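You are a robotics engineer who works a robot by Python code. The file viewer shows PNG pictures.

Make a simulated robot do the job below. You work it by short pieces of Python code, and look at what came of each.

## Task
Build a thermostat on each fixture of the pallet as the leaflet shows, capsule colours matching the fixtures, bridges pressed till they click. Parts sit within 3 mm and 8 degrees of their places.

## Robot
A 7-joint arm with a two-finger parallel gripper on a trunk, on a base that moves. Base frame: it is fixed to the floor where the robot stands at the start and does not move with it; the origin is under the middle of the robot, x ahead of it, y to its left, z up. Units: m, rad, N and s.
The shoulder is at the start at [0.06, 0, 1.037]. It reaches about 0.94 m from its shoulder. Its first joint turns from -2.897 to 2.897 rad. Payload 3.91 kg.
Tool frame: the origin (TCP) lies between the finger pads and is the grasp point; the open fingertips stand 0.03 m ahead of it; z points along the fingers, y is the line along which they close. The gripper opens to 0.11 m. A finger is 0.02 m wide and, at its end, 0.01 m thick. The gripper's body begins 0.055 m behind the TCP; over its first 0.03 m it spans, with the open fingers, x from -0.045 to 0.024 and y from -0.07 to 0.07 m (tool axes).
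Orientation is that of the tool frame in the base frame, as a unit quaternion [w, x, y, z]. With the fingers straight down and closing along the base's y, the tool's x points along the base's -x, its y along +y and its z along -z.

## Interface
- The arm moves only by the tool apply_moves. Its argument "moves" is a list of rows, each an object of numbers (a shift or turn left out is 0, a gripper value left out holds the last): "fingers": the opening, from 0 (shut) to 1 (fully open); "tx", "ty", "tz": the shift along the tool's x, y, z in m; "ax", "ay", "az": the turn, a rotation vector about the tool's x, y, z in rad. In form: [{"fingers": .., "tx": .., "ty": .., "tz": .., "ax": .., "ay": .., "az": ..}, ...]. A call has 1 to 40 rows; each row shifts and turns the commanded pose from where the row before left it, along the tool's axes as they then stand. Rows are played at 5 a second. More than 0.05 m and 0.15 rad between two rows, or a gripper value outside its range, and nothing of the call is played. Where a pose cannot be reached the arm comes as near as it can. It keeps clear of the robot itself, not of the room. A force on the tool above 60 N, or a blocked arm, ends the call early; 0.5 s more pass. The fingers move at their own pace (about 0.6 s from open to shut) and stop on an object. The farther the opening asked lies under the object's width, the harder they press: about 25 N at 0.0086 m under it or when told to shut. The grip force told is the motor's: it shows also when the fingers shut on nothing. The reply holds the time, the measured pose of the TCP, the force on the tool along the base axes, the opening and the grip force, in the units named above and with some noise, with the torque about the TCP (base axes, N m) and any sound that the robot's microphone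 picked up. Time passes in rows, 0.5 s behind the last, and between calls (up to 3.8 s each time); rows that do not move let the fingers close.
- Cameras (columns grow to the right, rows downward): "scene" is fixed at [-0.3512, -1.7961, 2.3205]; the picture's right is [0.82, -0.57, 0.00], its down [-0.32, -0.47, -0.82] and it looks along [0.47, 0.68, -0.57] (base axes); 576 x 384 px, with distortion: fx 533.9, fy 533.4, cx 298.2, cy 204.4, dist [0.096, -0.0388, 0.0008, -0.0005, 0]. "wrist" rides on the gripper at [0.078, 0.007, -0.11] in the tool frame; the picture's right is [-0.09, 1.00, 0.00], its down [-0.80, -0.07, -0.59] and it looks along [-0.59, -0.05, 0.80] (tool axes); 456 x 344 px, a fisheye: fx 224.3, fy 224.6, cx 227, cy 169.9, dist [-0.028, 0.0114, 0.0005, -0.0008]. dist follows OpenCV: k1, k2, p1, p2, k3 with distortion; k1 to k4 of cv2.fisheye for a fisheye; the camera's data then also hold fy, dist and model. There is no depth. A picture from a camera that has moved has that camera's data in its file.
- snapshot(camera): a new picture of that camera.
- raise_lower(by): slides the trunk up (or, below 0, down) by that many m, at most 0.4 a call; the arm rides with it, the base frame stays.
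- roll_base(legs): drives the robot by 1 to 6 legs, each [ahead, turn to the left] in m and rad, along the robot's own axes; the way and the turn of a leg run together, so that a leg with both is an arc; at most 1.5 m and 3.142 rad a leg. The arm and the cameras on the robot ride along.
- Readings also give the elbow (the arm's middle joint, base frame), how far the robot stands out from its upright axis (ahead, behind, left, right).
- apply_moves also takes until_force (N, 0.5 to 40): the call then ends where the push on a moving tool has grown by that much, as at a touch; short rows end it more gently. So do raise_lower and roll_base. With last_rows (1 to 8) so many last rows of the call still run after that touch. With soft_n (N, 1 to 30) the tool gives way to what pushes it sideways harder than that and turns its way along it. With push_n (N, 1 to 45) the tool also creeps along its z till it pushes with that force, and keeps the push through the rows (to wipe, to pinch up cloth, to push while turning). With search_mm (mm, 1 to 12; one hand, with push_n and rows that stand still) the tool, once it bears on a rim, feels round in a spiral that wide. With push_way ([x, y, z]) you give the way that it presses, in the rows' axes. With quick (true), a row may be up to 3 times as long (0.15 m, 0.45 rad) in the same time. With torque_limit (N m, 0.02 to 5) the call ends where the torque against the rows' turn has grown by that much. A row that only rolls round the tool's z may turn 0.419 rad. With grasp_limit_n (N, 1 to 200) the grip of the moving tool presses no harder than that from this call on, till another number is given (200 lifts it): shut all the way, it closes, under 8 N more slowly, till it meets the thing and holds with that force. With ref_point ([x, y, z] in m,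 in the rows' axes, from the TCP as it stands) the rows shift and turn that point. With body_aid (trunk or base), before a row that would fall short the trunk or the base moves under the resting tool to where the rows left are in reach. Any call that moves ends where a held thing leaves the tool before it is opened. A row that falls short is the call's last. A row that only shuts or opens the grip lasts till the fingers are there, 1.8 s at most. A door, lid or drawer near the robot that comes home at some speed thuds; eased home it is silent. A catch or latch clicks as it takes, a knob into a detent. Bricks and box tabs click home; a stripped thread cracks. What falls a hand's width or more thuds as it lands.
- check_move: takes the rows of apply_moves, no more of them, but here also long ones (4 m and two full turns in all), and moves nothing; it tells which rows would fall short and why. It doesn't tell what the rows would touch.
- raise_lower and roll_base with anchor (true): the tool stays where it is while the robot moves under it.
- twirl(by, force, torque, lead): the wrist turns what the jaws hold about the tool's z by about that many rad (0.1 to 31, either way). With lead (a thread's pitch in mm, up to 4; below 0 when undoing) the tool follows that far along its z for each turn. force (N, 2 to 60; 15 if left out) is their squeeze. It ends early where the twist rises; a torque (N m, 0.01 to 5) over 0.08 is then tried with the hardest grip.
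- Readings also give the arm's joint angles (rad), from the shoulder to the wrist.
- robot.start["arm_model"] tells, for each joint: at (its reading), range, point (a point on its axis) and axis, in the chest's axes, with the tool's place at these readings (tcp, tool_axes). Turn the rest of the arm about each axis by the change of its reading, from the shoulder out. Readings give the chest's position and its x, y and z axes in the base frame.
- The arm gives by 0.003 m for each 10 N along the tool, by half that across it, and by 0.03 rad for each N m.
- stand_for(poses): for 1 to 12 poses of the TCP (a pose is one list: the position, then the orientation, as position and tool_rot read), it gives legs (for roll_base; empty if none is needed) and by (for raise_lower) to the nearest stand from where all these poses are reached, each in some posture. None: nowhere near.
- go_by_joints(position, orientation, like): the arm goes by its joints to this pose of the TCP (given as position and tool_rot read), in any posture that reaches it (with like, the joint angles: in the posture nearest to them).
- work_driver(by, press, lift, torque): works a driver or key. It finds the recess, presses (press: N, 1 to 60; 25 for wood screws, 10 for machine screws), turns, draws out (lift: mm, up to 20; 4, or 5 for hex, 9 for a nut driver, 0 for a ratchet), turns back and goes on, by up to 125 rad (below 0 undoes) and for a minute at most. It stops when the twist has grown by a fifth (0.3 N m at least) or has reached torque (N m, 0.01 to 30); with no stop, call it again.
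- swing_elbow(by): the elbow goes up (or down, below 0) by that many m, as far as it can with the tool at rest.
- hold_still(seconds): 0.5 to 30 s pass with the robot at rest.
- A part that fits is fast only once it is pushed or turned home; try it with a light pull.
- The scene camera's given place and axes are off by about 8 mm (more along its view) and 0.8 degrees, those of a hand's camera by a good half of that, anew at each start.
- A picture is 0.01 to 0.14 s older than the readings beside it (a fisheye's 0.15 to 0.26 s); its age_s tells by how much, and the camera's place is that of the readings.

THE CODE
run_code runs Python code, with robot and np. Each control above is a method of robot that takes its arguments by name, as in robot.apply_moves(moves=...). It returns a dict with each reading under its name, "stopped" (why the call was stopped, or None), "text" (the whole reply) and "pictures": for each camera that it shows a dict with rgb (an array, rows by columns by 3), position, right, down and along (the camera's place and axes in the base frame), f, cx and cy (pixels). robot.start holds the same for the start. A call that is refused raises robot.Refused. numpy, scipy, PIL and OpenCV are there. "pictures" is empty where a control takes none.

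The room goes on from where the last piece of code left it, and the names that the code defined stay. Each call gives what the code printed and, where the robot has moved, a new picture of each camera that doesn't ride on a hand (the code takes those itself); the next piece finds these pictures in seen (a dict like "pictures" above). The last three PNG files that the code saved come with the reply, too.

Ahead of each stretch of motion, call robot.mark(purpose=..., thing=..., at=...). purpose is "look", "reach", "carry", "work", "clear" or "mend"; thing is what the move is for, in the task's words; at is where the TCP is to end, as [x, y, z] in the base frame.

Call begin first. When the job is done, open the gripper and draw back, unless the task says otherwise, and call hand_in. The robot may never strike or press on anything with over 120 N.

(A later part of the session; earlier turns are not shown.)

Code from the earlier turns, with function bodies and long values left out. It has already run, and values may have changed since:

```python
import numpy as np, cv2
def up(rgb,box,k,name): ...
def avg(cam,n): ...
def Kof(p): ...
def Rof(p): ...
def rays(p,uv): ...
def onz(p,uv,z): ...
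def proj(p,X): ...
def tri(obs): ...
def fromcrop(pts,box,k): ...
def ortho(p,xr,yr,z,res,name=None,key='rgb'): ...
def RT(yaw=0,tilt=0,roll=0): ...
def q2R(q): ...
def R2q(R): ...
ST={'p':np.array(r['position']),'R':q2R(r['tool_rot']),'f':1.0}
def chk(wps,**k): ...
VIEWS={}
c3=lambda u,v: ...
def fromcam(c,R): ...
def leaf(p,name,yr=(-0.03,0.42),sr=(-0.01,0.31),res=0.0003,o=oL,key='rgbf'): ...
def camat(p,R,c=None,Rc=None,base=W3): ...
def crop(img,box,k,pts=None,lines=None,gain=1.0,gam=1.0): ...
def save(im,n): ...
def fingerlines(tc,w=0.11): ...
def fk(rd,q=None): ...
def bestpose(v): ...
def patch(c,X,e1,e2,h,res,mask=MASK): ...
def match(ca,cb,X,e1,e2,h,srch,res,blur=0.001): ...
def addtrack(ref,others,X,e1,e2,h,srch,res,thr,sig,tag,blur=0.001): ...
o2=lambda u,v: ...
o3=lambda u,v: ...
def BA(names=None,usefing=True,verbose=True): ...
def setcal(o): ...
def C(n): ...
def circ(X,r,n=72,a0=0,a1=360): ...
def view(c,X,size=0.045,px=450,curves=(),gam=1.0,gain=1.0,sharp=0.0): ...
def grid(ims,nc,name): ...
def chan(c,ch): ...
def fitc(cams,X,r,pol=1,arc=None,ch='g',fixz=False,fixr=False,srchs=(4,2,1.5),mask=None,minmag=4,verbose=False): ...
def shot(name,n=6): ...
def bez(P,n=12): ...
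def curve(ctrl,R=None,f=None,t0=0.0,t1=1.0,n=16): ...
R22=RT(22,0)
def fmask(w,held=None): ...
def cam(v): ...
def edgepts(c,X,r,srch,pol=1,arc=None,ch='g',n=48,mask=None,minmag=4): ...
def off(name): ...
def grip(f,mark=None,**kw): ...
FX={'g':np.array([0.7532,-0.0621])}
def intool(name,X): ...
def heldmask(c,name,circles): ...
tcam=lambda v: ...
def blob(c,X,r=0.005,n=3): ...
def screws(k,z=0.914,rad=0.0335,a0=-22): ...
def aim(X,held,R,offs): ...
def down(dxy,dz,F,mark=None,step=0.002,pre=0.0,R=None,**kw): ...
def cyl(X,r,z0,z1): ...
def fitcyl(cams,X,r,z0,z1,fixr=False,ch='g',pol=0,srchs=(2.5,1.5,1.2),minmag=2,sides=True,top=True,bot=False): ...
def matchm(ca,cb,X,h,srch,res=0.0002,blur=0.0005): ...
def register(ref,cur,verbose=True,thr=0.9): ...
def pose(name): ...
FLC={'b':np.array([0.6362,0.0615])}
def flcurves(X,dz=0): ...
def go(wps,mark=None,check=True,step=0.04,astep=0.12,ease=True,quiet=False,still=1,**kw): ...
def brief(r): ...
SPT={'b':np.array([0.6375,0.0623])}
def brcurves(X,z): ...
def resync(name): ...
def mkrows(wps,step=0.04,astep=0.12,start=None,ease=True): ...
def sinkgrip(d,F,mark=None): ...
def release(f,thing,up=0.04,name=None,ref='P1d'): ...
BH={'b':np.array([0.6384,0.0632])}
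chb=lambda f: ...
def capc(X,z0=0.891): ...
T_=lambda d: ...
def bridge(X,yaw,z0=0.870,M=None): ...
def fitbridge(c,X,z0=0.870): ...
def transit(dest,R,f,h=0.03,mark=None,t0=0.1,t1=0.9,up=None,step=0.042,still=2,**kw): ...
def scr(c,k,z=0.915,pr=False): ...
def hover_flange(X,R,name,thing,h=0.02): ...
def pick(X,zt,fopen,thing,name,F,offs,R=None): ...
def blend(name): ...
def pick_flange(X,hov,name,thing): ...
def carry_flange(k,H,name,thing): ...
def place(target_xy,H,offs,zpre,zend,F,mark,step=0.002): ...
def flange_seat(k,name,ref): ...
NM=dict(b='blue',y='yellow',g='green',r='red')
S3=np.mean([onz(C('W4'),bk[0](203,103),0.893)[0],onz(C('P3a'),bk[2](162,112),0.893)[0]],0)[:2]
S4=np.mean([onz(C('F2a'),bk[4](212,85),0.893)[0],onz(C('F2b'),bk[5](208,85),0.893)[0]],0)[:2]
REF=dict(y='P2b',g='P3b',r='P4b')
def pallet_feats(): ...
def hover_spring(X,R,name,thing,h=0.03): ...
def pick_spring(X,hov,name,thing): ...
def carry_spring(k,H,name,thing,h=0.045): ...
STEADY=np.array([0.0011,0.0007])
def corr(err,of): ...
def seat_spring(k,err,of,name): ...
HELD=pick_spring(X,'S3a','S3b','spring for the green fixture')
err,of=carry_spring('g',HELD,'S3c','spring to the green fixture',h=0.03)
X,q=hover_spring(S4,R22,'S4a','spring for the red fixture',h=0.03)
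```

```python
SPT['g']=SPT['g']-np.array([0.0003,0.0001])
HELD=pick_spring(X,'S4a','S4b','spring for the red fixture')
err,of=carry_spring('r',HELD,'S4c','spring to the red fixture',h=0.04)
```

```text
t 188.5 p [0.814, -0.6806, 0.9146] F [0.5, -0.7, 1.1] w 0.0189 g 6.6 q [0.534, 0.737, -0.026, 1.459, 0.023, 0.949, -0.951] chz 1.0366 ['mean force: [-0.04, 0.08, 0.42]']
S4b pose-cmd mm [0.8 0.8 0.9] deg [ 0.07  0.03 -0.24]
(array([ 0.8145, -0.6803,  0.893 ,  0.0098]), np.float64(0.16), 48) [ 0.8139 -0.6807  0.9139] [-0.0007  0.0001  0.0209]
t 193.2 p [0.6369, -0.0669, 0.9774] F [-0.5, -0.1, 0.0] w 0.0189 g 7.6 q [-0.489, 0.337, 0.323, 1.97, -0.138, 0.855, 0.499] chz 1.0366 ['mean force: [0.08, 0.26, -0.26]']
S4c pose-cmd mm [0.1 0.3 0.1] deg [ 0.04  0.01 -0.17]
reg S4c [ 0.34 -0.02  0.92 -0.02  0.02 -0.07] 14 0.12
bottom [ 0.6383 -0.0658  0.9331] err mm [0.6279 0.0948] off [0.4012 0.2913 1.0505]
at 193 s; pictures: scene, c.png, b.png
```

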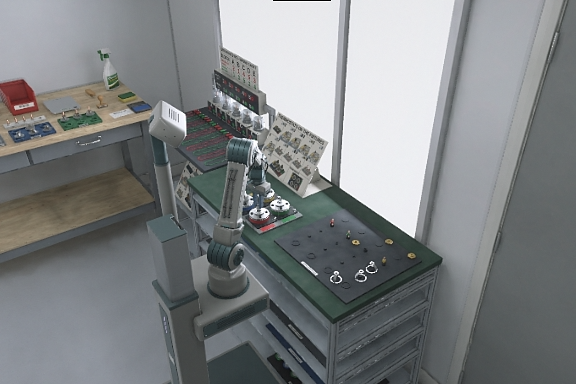

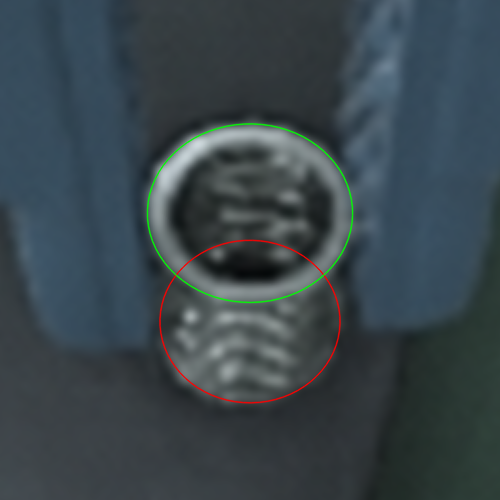

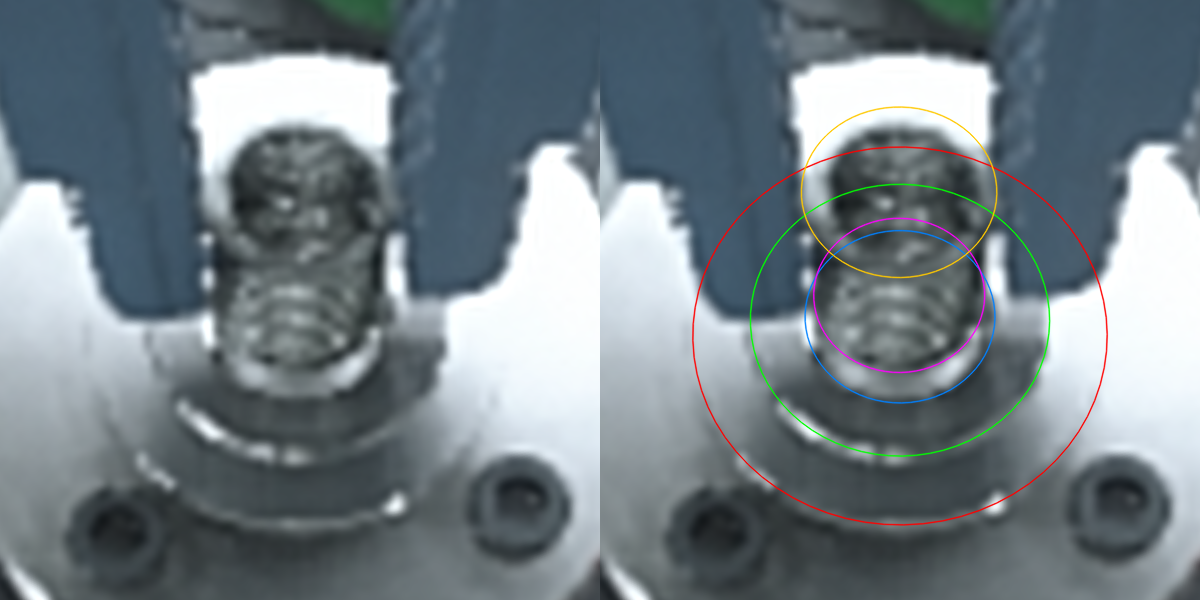

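```python
seat_spring('r',err,of,'S4d');SPT['r']=SPT['r']-np.array([0.0003,0.0001])
b3=fitc([C(n) for n in('R1a','F3a','B1a','F3b')],(1.012,-0.522,0.8775),0.016,ch='y',srchs=(5,3,1.5));print(b3)
b4=fitc([C(n) for n in('C1a','B1a','C1c','W4')],(1.022,-0.648,0.8775),0.016,ch='y',srchs=(5,3,1.5));print(b4)
SH=np.array([0.3145,-0.3688])
for b in(b3,b4):
    d=b[0][:2]-SH;print(np.linalg.norm(d),np.degrees(np.arctan2(d[1],d[0])))
for b,yw in((b3,-12),(b4,-21)):
    for tl in(0,6,10,14,18,22):
        R=RT(yw,tl);p=np.r_[b[0][:2],0.8775]-R@[0,0,0.0216];w=p-R@[0,0,0.205]
        print(yw,tl,[round(float(np.linalg.norm(w+[0,0,h]-np.r_[SH,z])),3) for z in(1.037,1.12) for h in(0,0.04)])
grid([view(C(n),b[0][:3],0.03,400,sharp=0.7,curves=brcurves(b[0],b[0][2])) for n,b in(('R1a',b3),('F3a',b3),('C1a',b4))],3,'a.png')
```

```text
t 195.8 p [0.6394, -0.0652, 0.9556] F [-0.7, 0.1, 0.7] w 0.0189 g 7.0 q [-0.497, 0.374, 0.314, 1.988, -0.155, 0.803, 0.513] chz 1.0366 ['stopped in row 11: the force on the tool changed by as much as was asked; the commanded pose now lies on the r']
[ 0.6376 -0.0666  0.9554]
t 197.4 p [0.6368, -0.0652, 0.9959] F [0.7, 0.8, 0.4] w 0.0317 g 0.1 q [-0.483, 0.311, 0.326, 1.946, -0.124, 0.904, 0.487] chz 1.0366 []
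S4d pose-cmd mm [ 0.5  1.4 -0.1] deg [-0.01  0.01 -0.23]
reg S4d [ 0.65 -0.06  0.81  0.04 -0.   -0.  ] 15 0.1
spring top (array([ 0.6401, -0.0654,  0.9358,  0.0079]), np.float64(0.13), 47) [0.5 0.1]
(array([ 1.0189, -0.5226,  0.8786,  0.0159]), np.float64(0.32), 190)
(array([ 1.0332, -0.6477,  0.8776,  0.0159]), np.float64(0.42), 116)
0.7209598477460262 -12.320164701430178
0.7709594944171435 -21.21173260498049
-12 0 [0.724, 0.729, 0.721, 0.721]
-12 6 [0.7, 0.705, 0.697, 0.698]
-12 10 [0.685, 0.689, 0.682, 0.682]
-12 14 [0.669, 0.674, 0.667, 0.666]
-12 18 [0.653, 0.658, 0.651, 0.651]
-12 22 [0.638, 0.642, 0.637, 0.636]
-21 0 [0.774, 0.778, 0.771, 0.771]
-21 6 [0.75, 0.755, 0.747, 0.748]
-21 10 [0.734, 0.739, 0.732, 0.732]
-21 14 [0.719, 0.723, 0.716, 0.716]
-21 18 [0.703, 0.707, 0.701, 0.701]
-21 22 [0.688, 0.692, 0.687, 0.686]
at 197 s; pictures: scene, b.png, a.png
```

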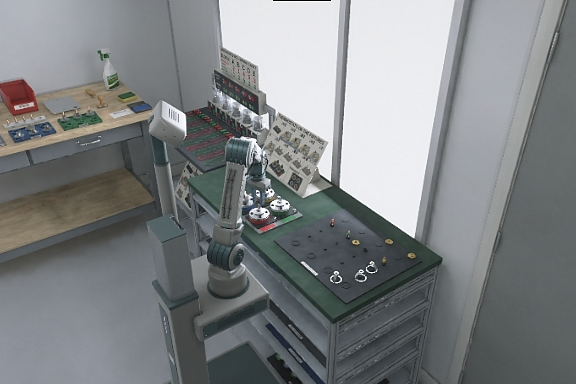

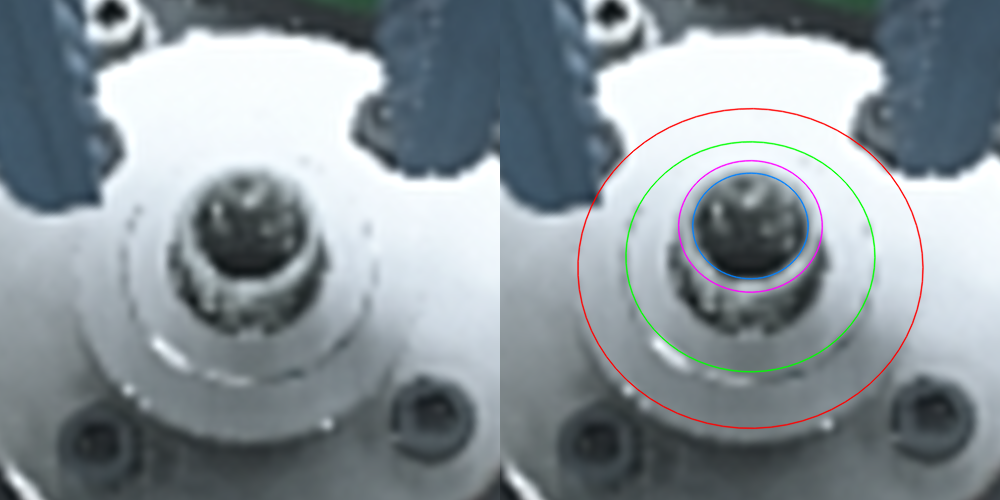

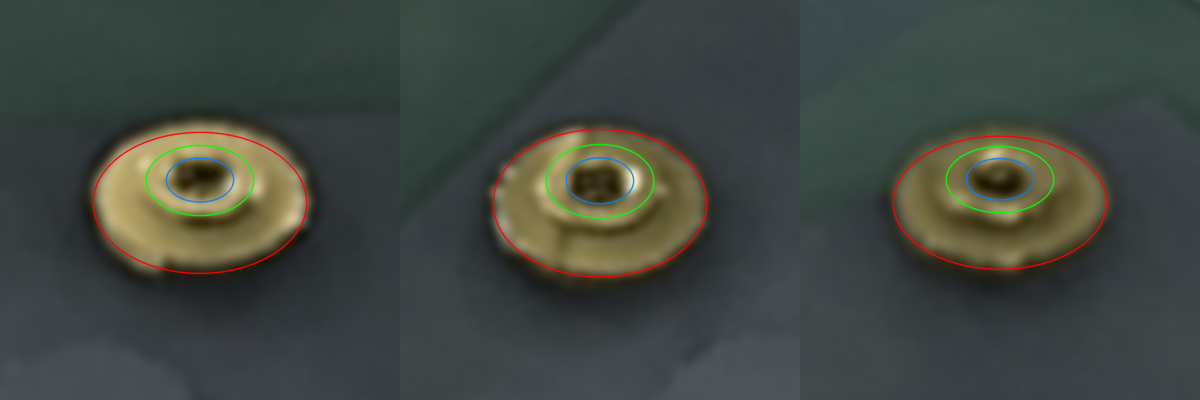

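```python
BR=[None,np.array([0.8965,-0.447]),b3[0][:2].copy(),b4[0][:2].copy()]
def hover_brass(X,R,name,thing,h=0.03,hz=0.045,H=(0,0,0.0216)):
    g=np.r_[X[:2],0.8775]-R@np.array(H)
    transit(g+[-0.0012,-0.0004,hz],R,0.40,h=h,mark=('reach',thing,g),still=3)
    c=shot(name);o=fitc([c],(*X[:2],0.8775),0.0158,fixz=True,ch='y',srchs=(4,2,1.5));print(o)
    save(crop(c['rgbf'],(0,0,456,220),3,lines=[proj(c,circ(o[0][:3],0.016))]),'a.png');return o[0][:2]
X=hover_brass(BR[1],RT(55,0),'B2a','brass disc for the yellow fixture',h=0.02,hz=0.052)
```

```text
t 200.9 p [0.897, -0.4468, 0.9524] F [0.3, -0.2, 0.6] w 0.0436 g 0.1 q [0.264, 0.693, 0.213, 1.436, -0.154, 1.03, -0.986] chz 1.0366 ['mean force: [0.0, 0.27, -0.08]']
B2a pose-cmd mm [1.6 0.9 0.6] deg [0.22 0.02 0.07]
(array([ 0.8966, -0.4463,  0.8775,  0.0157]), np.float64(0.1), 48)
at 201 s; pictures: scene, a.png
```

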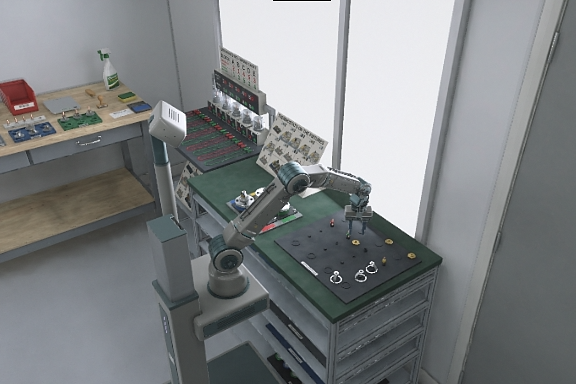

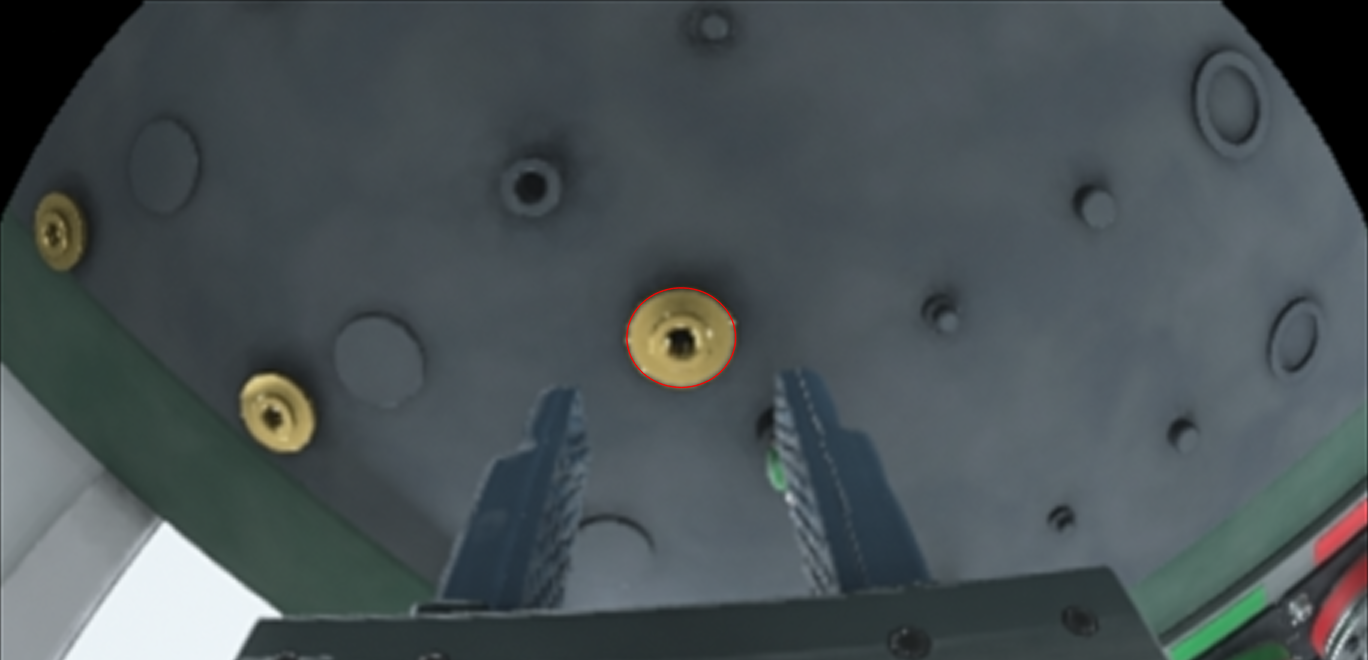

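```python
def lower_brass(X,hov,name,thing,H=(0,0,0.0216)):
    g=np.r_[X[:2],0.8775]-ST['R']@np.array(H);of=blend(hov);of[2]=0.5*of[2]+0.0004
    tg=g-of+[0,0,0.0005]
    go(curve([np.r_[tg[:2],ST['p'][2]-0.3*(ST['p'][2]-tg[2])],tg],None,0.375,t1=0.6),('reach',thing,g),step=0.018,still=1)
    c=shot(name,4);o=fitc([c],(*X,0.8775),0.0158,fixz=True,ch='y',srchs=(3,2,1.5));h=intool(name,o[0][:3]);d=pose(name)[1]@(h-np.array(H))
    print(o,pose(name)[0],h,'d',d*1000)
    save(crop(c['rgbf'],(150,70,310,210),4,lines=[proj(c,circ(o[0][:3],0.016))]),'a.png');return d
def close_brass(X,d,name,thing,F=5):
    if np.linalg.norm(d)>0.0009: sinkgrip(d*np.array([0.7,0.7,1]),F,('reach',thing))
    else: grip(0.0,grasp_limit_n=F)
    assert 0.028<ST['r']['gripper_width']<0.034
    c=shot(name,4);o=fitc([c],(*X,0.8775),0.0158,fixz=True,ch='y',srchs=(3,2,1.5));h=intool(name,o[0][:3]);print(o,pose(name)[0],h)
    Rb=pose(name)[1].copy()
    save(crop(c['rgbf'],(150,70,310,210),4,lines=[proj(c,circ(o[0][:3],0.016))]),'c.png');return h
def heldpoly(name,P):
    tc=camat(np.zeros(3),np.eye(3));cv2.fillConvexPoly(VIEWS[name]['mask'],cv2.convexHull(np.round(proj(tc,P)).astype(np.int32)),0)
def carry_brass(k,H,R,name,thing,ref,h=0.04,w=None):
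    tg=aim((*SPT[k],0.950),H,R,np.array([0.001,0.0005,0.0005]))
    if w is None: transit(tg,R,0,h=h,up=0.055,mark=('carry',thing,tg-[0,0,0.012]),still=3)
    else: go(w(tg),('carry',thing,tg-[0,0,0.012]),step=0.042,still=3)
    shot(name);heldmask(None,name,[(H,0.018)]);c=register(ref,name)
    p,Rr=pose(name);b=p+Rr@H
    o=fitc([dict(c,mask=fmask(ST['r']['gripper_width']))],b,0.0158,fixz=True,ch='y',srchs=(2,1.5));print('rim',b,'seen',o)
    b=(b+o[0][:3])/2
    print('err mm',(SPT[k]-b[:2])*1000,'off',(p-ST['p'])*1000)
    grid([view(c,(*SPT[k],0.94),0.035,600,sharp=0.7,curves=cs) for cs in([],flcurves(SPT[k],0.0005)[:2]+[circ((*SPT[k],0.9358),0.0098)]+brcurves(b,b[2]))],2,'b.png')
    return SPT[k]-b[:2],p-ST['p']
d=lower_brass(X,'B2a','B2b','brass disc for the yellow fixture')
assert np.abs(d).max()<0.003
HELD=close_brass(X,d,'B2c','brass disc for the yellow fixture')
err,of=carry_brass('y',HELD,R22,'B2d','brass disc to the yellow fixture','S2d',h=0.05)
```

```text
t 202.7 p [0.8964, -0.4472, 0.9007] F [0.3, 0.5, 1.0] w 0.0431 g 0.2 q [0.255, 0.759, 0.199, 1.48, -0.171, 0.915, -0.97] chz 1.0366 []
B2b pose-cmd mm [1.7 0.1 0.9] deg [ 0.02 -0.23 -0.05]
(array([ 0.8971, -0.4461,  0.8775,  0.0159]), np.float64(0.1), 48) [ 0.8967 -0.4469  0.8998] [-0.0008  0.0002  0.0223] d [ 0.2626  0.7684 -0.687 ]
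t 204.4 p [0.8969, -0.4466, 0.8983] F [-0.3, -0.1, 0.0] w 0.0308 g 5.6 q [0.253, 0.759, 0.197, 1.48, -0.171, 0.915, -0.969] chz 1.0366 ['mean force: [0.25, 0.11, 0.21]']
B2c pose-cmd mm [1.4 0.  0. ] deg [-0.03 -0.21 -0.03]
(array([ 0.8966, -0.4465,  0.8775,  0.0158]), np.float64(0.18), 27) [ 0.8966 -0.4464  0.8983] [0.0001 0.     0.0208]
t 208.7 p [0.7494, 0.0631, 0.9716] F [-0.2, -0.4, 0.2] w 0.0308 g 4.6 q [-0.681, 0.737, 0.182, 1.29, -0.134, 1.121, 0.483] chz 1.0366 ['mean force: [0.03, 0.0, -0.25]']
B2d pose-cmd mm [0.5 0.6 0.8] deg [ 0.2  -0.2   0.12]
reg B2d [ 0.68 -0.86  0.69 -0.   -0.01 -0.06] 17 0.11
rim [0.7506 0.0629 0.951 ] seen (array([0.7502, 0.0628, 0.951 , 0.0157]), np.float64(0.2), 27)
err mm [-0.013   0.7294] off [ 1.1519 -0.2505  1.4944]
at 209 s; pictures: scene, a.png, c.png, b.png
```

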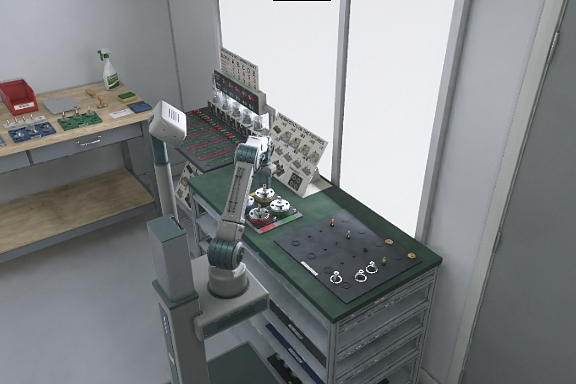

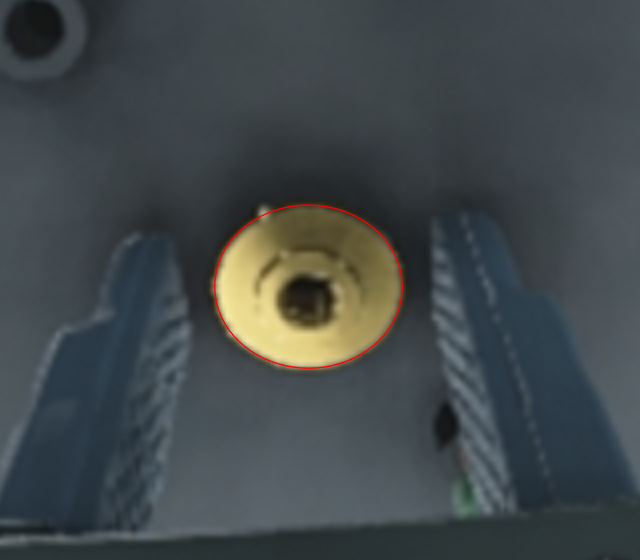

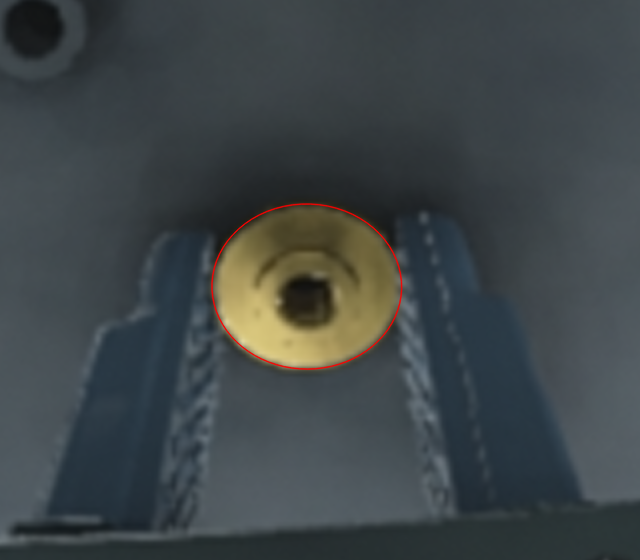

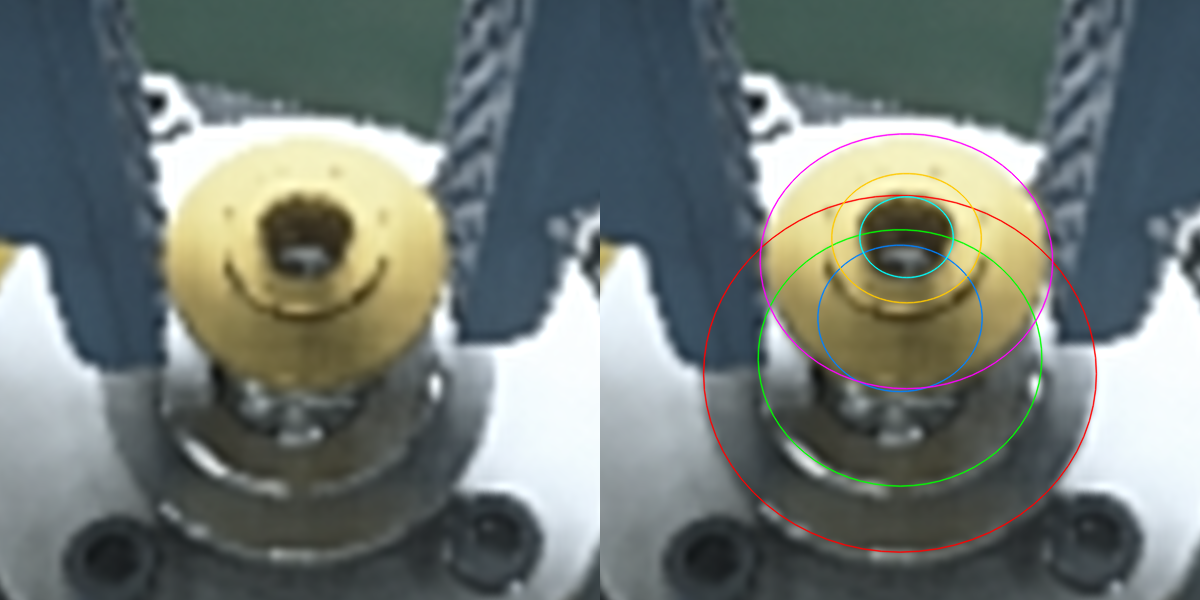

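```python
def seat_brass(k,err,of,H,name,ref):
    zt=0.9375-(ST['R']@H)[2]
    r=down(corr(err,of),ST['p'][2]-(zt-0.005),2.2,('carry','brass disc onto the spring, %s fixture'%NM[k],(*ST['p'][:2],zt)),pre=0.002,step=0.002)
    print(ST['p'],zt);assert r['stopped'] and ST['p'][2]<zt+0.002
    c=release(0.40,'brass disc on the %s fixture'%NM[k],0.04,name,ref=ref)
    o=fitc([c],(*SPT[k],0.9385),0.0157,fixz=True,ch='y',srchs=(2,1.5));oh=fitc([c],(*SPT[k],0.9428),0.005,fixz=True,pol=-1,srchs=(2,1.5));print('rim',o,'hole',oh,((o[0][:2]-FX[k])*1000).round(1))
    BH[k]=(o[0][:2]+oh[0][:2])/2
    grid([view(c,(*SPT[k],0.935),0.035,500,sharp=0.7,curves=cs) for cs in([],flcurves(BH[k],0.0005)[:2]+brcurves(BH[k],0.9385))],2,'b.png')
seat_brass('y',err,of,HELD,'B2e','S2d')
H3=np.array([0.002,0,0.0221])
X=hover_brass(BR[2],RT(-12,6),'B3a','brass disc for the green fixture',h=0.02,hz=0.04,H=H3)
```

```text
t 210.8 p [0.7508, 0.0648, 0.9604] F [-0.5, 0.2, 0.4] w 0.0307 g 4.8 q [-0.682, 0.75, 0.178, 1.299, -0.136, 1.098, 0.485] chz 1.0366 ['stopped in row 8: the force on the tool changed by as much as was asked; the commanded pose now lies on the ro']
[0.7495 0.0634 0.9601] 0.958255849389782
t 212.6 p [0.7499, 0.0638, 0.9992] F [-0.2, 0.4, -0.1] w 0.044 g 0.0 q [-0.681, 0.712, 0.183, 1.251, -0.129, 1.183, 0.478] chz 1.0366 []
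B2e pose-cmd mm [ 0.6  0.  -1.2] deg [ 0.21 -0.24  0.1 ]
reg B2e [ 0.75 -0.24  0.35 -0.04 -0.01 -0.04] 18 0.08
rim (array([0.7508, 0.0639, 0.9385, 0.0156]), np.float64(0.12), 48) hole (array([0.7512, 0.0638, 0.9428, 0.0051]), np.float64(0.23), 48) [ 0.5 -0.8]
t 217.0 p [1.0172, -0.524, 0.9412] F [-0.7, -0.7, 0.0] w 0.044 g 0.0 q [0.201, 1.059, -0.024, 0.745, 0.023, 1.23, -0.014] chz 1.0366 ['mean force: [-0.02, -0.01, 0.07]']
B3a pose-cmd mm [ 0.6 -0.5  1.1] deg [-0.08 -0.07 -0.05]
(array([ 1.019 , -0.5225,  0.8775,  0.0159]), np.float64(0.09), 48)
at 217 s; pictures: scene, b.png, a.png
```

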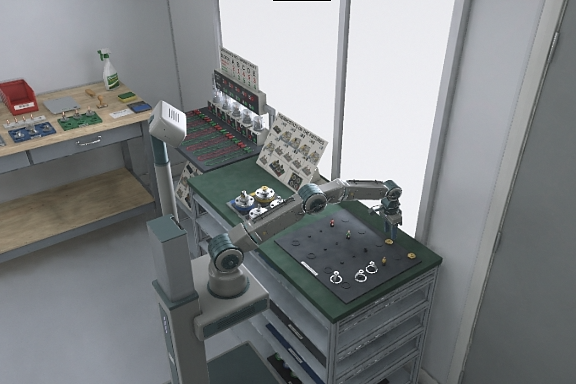

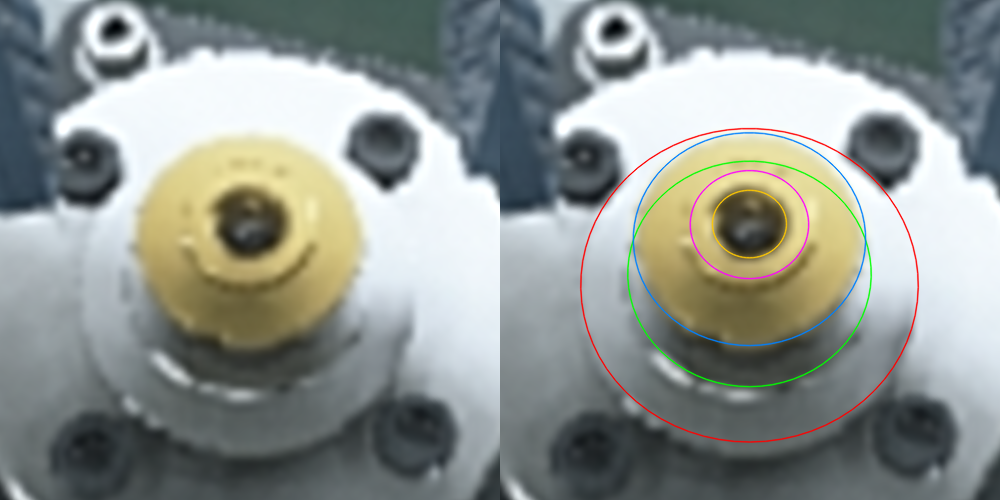

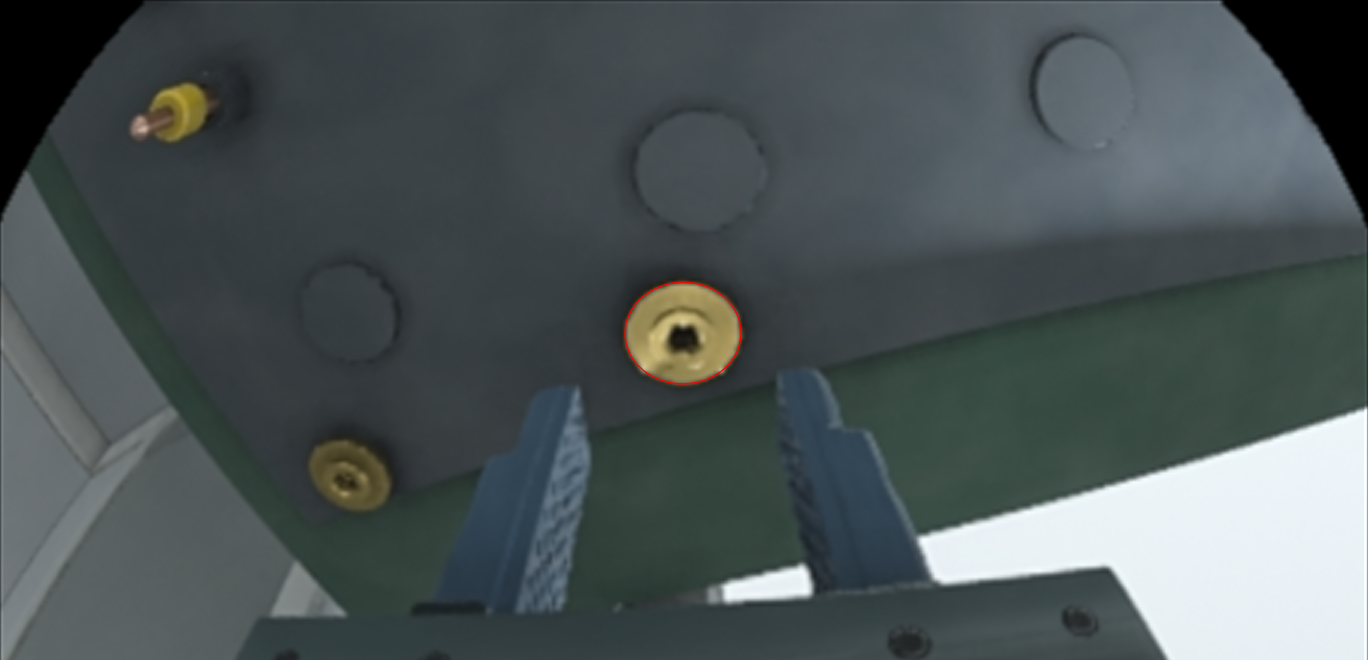

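```python
d=lower_brass(X,'B3a','B3b','brass disc for the green fixture',H=H3)
assert np.abs(d).max()<0.003
HELD=close_brass(X,d,'B3c','brass disc for the green fixture')
err,of=carry_brass('g',HELD,RT(22,6),'B3d','brass disc to the green fixture','S3d',h=0.03)
```

```text
t 218.2 p [1.0191, -0.5236, 0.9004] F [-0.3, 0.5, 0.2] w 0.0414 g 0.0 q [0.199, 1.096, -0.024, 0.791, 0.023, 1.15, -0.014] chz 1.0366 []
B3b pose-cmd mm [ 1.1 -0.7  0.2] deg [-0.08 -0.    0.02]
(array([ 1.0188, -0.5231,  0.8775,  0.0157]), np.float64(0.1), 48) [ 1.0189 -0.523   0.8994] [ 0.0024 -0.0001  0.0217] d [-0.4524  0.0186  0.3137]
t 219.4 p [1.0191, -0.5232, 0.9006] F [1.1, 0.4, 0.1] w 0.0294 g 3.0 q [0.199, 1.094, -0.024, 0.792, 0.023, 1.148, -0.014] chz 1.0366 ['mean force: [0.11, 0.27, -0.35]']
B3c pose-cmd mm [ 1.2 -0.4  0.7] deg [-0.1  -0.07  0.03]
(array([ 1.0191, -0.5227,  0.8775,  0.0159]), np.float64(0.14), 26) [ 1.019  -0.5227  0.8999] [0.0023 0.     0.0223]
t 223.5 p [0.7558, -0.0623, 0.9708] F [0.6, -0.2, 0.3] w 0.0294 g 2.9 q [-0.508, 0.499, 0.155, 1.716, -0.138, 0.836, 0.344] chz 1.0366 ['mean force: [-0.03, -0.1, -1.02]']
B3d pose-cmd mm [ 2.5  0.5 -1.2] deg [-0.09 -0.03 -0.2 ]
reg B3d [-0.19  0.79  0.55 -0.    0.03 -0.04] 16 0.14
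rim [ 0.7555 -0.0614  0.9489] seen (array([ 0.7553, -0.0617,  0.9489,  0.016 ]), np.float64(0.09), 25)
err mm [-1.2299 -0.5995] off [ 2.3365  1.2554 -0.6135]
at 224 s; pictures: scene, a.png, c.png, b.png
```

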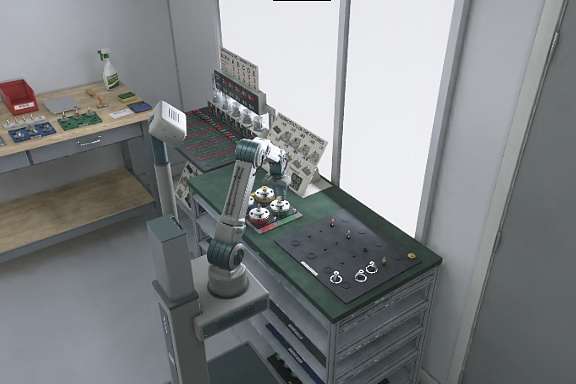

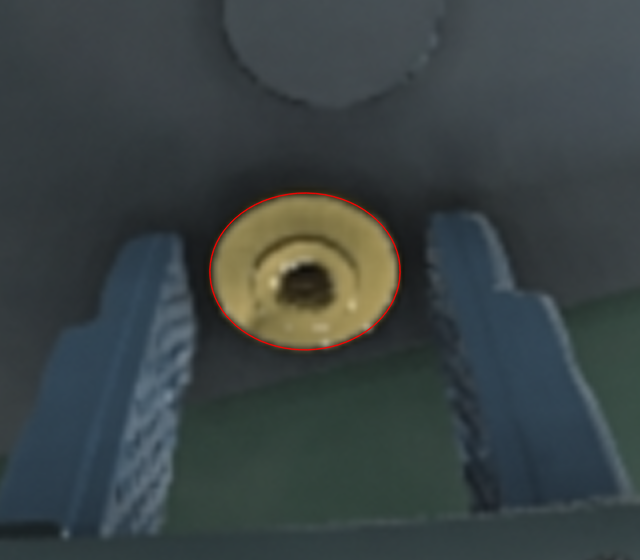

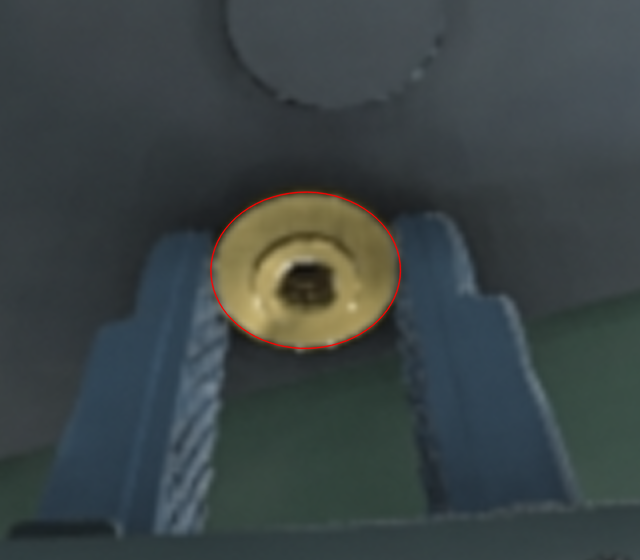

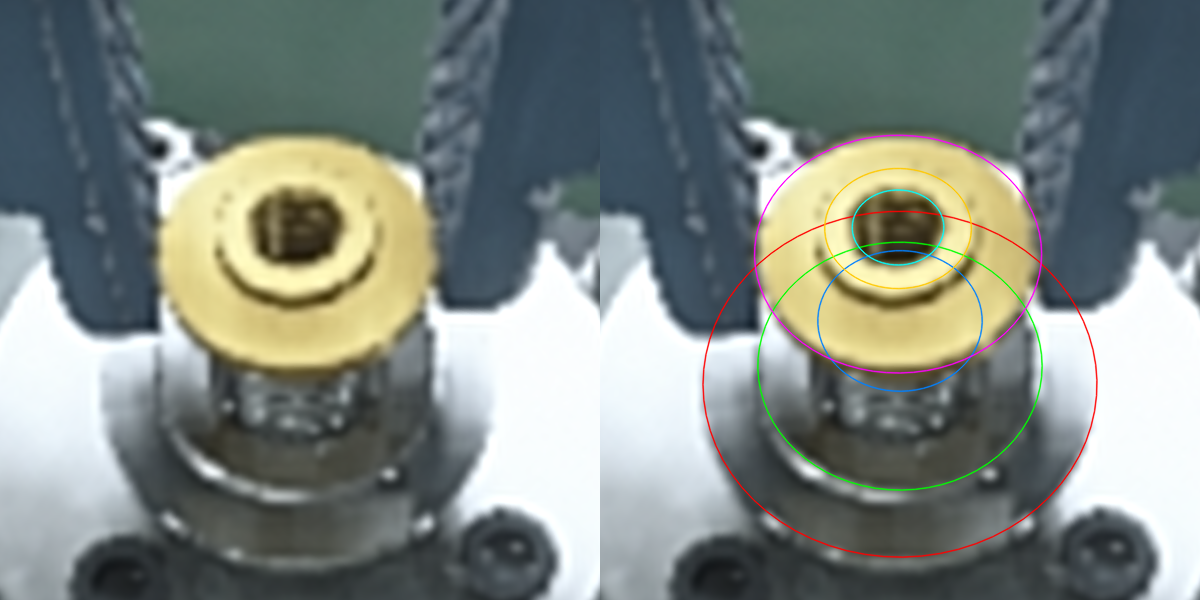

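```python
def seat_brass(k,err,of,H,name,ref):
    zt=0.9383-(ST['R']@H)[2]
    r=down(corr(err,of),ST['p'][2]-(zt-0.006),2.2,('carry','brass disc onto the spring, %s fixture'%NM[k],(*ST['p'][:2],zt)),pre=0.002,step=0.002)
    print(ST['p'],zt);assert r['stopped'] and ST['p'][2]<zt+0.002
    c=release(0.40,'brass disc on the %s fixture'%NM[k],0.04,name,ref=ref)
    o=fitc([c],(*SPT[k],0.939),0.0157,fixz=True,ch='y',srchs=(2,1.5));oh=fitc([c],(*SPT[k],0.9435),0.005,fixz=True,pol=-1,srchs=(2,1.5));print('rim',o,'hole',oh,((o[0][:2]-FX[k])*1000).round(1))
    BH[k]=(o[0][:2]+oh[0][:2])/2
    grid([view(c,(*SPT[k],0.935),0.035,500,sharp=0.7,curves=cs) for cs in([],flcurves(BH[k],0.0005)[:2]+brcurves(BH[k],0.939))],2,'b.png')
seat_brass('g',err,of,HELD,'B3e','S3d')
b4=fitc([C(n) for n in('B3a','B3b','B2a','C1a')],(1.033,-0.648,0.8775),0.016,ch='y',fixz=True,srchs=(3,2,1.5));print(b4)
H4=np.array([0.004,0,0.0226])
X=hover_brass(b4[0][:2],RT(-21,15),'B4a','brass disc for the red fixture',h=0.02,hz=0.035,H=H4)
```

```text
t 225.7 p [0.7538, -0.0618, 0.9609] F [0.3, 0.4, 0.0] w 0.0295 g 5.0 q [-0.51, 0.51, 0.154, 1.73, -0.141, 0.812, 0.347] chz 1.0366 ['stopped in row 8: the force on the tool changed by as much as was asked; the commanded pose now lies on the ro']
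[ 0.7526 -0.063   0.9605] 0.9607197051097622
t 227.3 p [0.7537, -0.0623, 1.0016] F [-0.5, 0.0, 0.2] w 0.0444 g 0.0 q [-0.504, 0.456, 0.162, 1.689, -0.127, 0.904, 0.335] chz 1.0366 []
B3e pose-cmd mm [0.8 0.8 0.4] deg [-0.09 -0.05 -0.21]
reg B3e [-0.01 -0.21 -0.28  0.02  0.04 -0.03] 20 0.15
rim (array([ 0.7544, -0.0622,  0.939 ,  0.0155]), np.float64(0.19), 48) hole (array([ 0.7545, -0.0622,  0.9435,  0.0051]), np.float64(0.22), 48) [1.1 0.3]
(array([ 1.0322, -0.6472,  0.8775,  0.0158]), np.float64(0.33), 190)
t 231.8 p [1.0296, -0.6468, 0.9363] F [0.3, -0.9, -0.2] w 0.0444 g 0.0 q [0.342, 1.154, -0.079, 0.588, 0.082, 1.136, -0.03] chz 1.0366 ['mean force: [0.35, -0.39, -0.01]']
B4a pose-cmd mm [1.  0.2 0.6] deg [ 0.03 -0.18  0.12]
(array([ 1.032 , -0.6472,  0.8775,  0.0158]), np.float64(0.18), 48)
at 232 s; pictures: scene, b.png, a.png
```

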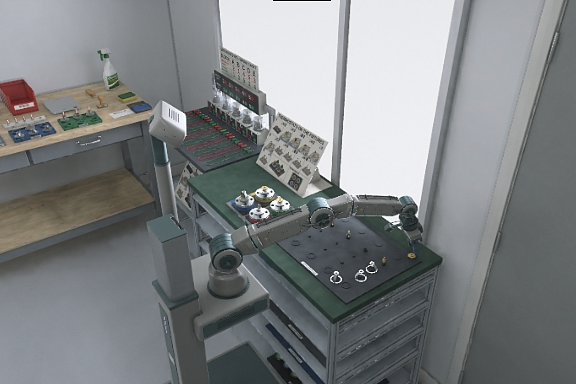

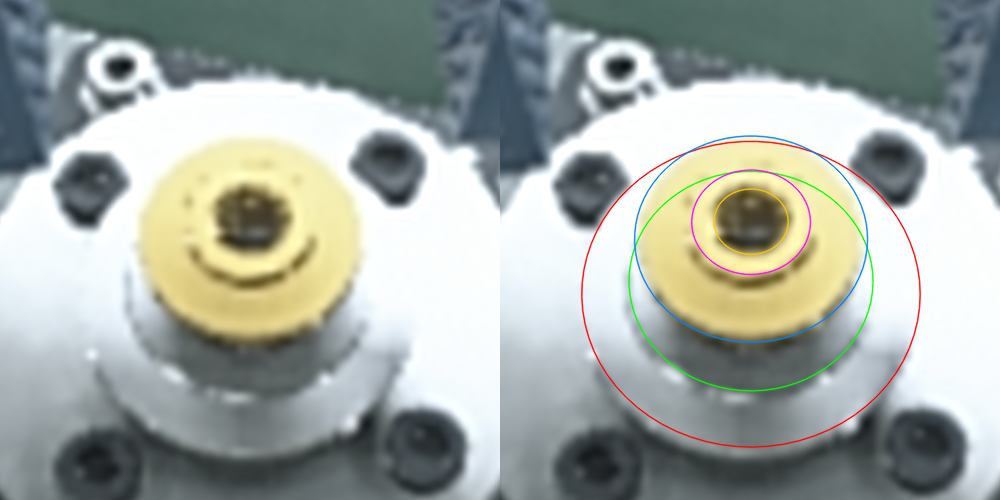

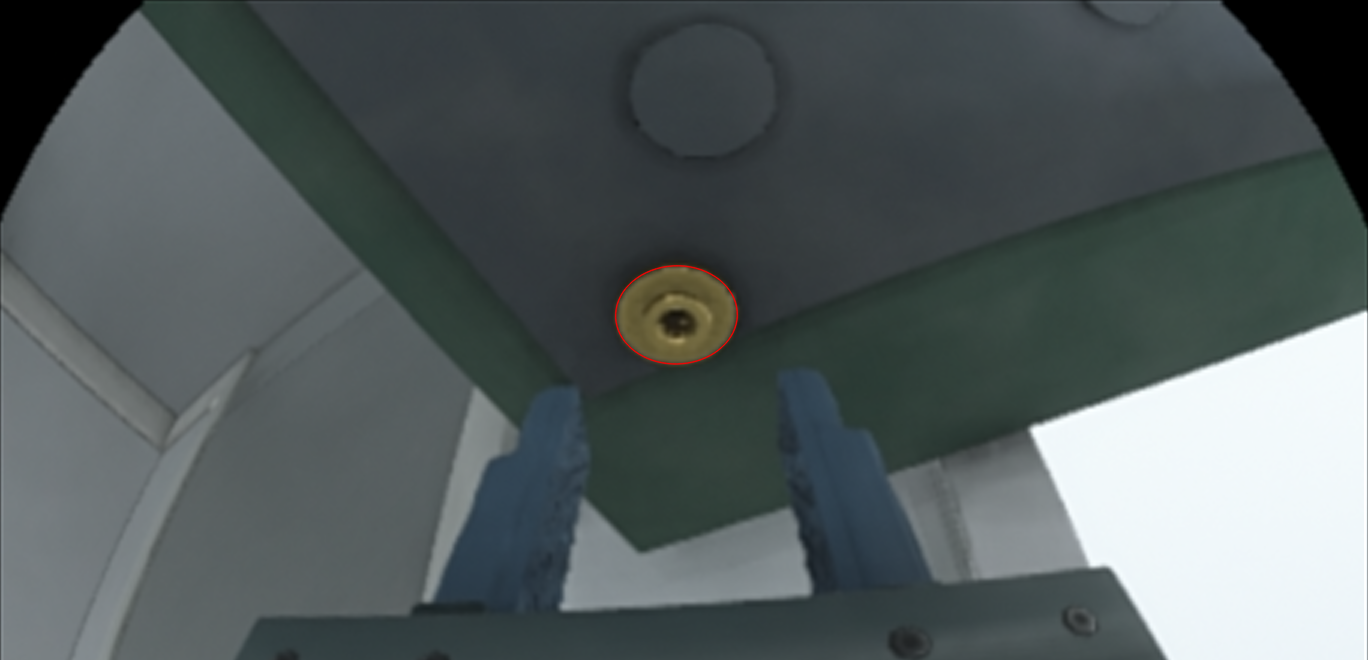

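```python
d=lower_brass(X,'B4a','B4b','brass disc for the red fixture',H=H4)
```

```text
t 232.9 p [1.0291, -0.6477, 0.901] F [0.0, 0.5, 0.7] w 0.0414 g 0.0 q [0.34, 1.175, -0.077, 0.646, 0.082, 1.058, -0.033] chz 1.0366 []
B4b pose-cmd mm [ 0.  -0.1  0.7] deg [ 0.03 -0.15  0.14]
(array([ 1.0298, -0.6467,  0.8775,  0.0156]), np.float64(0.1), 48) [ 1.029  -0.6469  0.9008] [0.0054 0.0004 0.0227] d [-1.1534  0.8268 -0.4776]
at 233 s; pictures: scene, a.png
```

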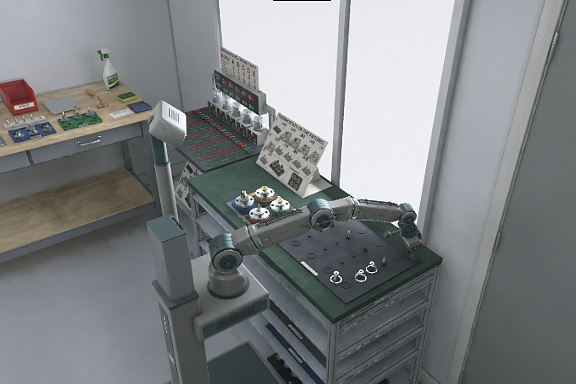

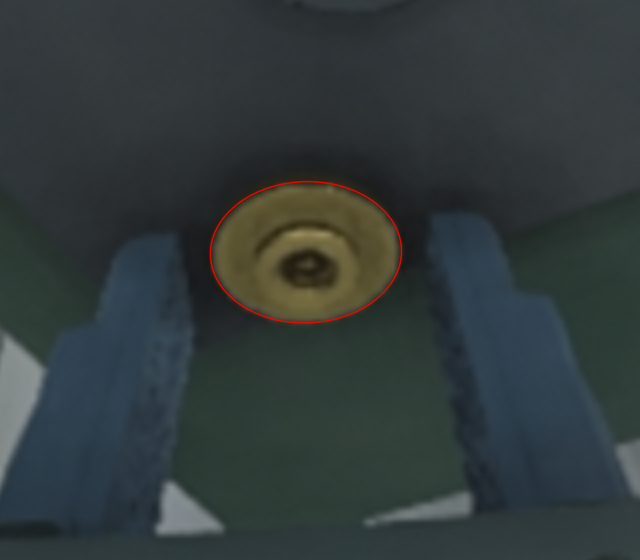

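```python
HELD=close_brass(np.array([1.031,-0.647]),np.array([-0.001,0.0007,-0.0007]),'B4c','brass disc for the red fixture')
R4=RT(22,15)
def w4(tg):
    p=ST['p'].copy();a=p+[-0.004,0.0015,0.03];sv=dict(ST);ST['p']=a
    w=[(a,None,None)]+curve([a+[-0.01,0.005,0.075],np.r_[tg[:2],1.015],tg],R4,0,0.1,0.9,n=24);ST.update(sv);return w
err,of=carry_brass('r',HELD,R4,'B4d','brass disc to the red fixture','S4d',w=w4)
```

```text
t 235.1 p [1.0299, -0.6457, 0.9003] F [0.8, -0.6, -0.2] w 0.0306 g 5.5 q [0.34, 1.175, -0.077, 0.651, 0.082, 1.056, -0.033] chz 1.0366 ['mean force: [0.2, 0.01, 0.04]']
B4c pose-cmd mm [1.1 0.  0.4] deg [ 0.03 -0.07  0.11]
(array([ 1.0329, -0.6474,  0.8775,  0.016 ]), np.float64(0.11), 27) [ 1.0294 -0.6462  0.8999] [0.0022 0.0001 0.0226]
t 240.0 p [0.6351, -0.0672, 0.9718] F [-0.1, 0.2, -1.4] w 0.0306 g 4.9 q [-0.628, 0.239, 0.201, 2.149, -0.298, 0.543, 0.674] chz 1.0366 ['mean force: [-0.39, -0.02, 0.0]']
B4d pose-cmd mm [-0.1  0.3 -0.9] deg [ 0.07  0.22 -0.28]
reg B4d [ 0.81 -0.19  1.43  0.01 -0.01  0.  ] 11 0.18
rim [ 0.6395 -0.0659  0.95  ] seen (array([ 0.6399, -0.0668,  0.95  ,  0.0172]), np.float64(0.27), 24)
err mm [0.1394 0.8041] off [0.7152 0.1516 0.5537]
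at 240 s; pictures: scene, c.png, b.png
```

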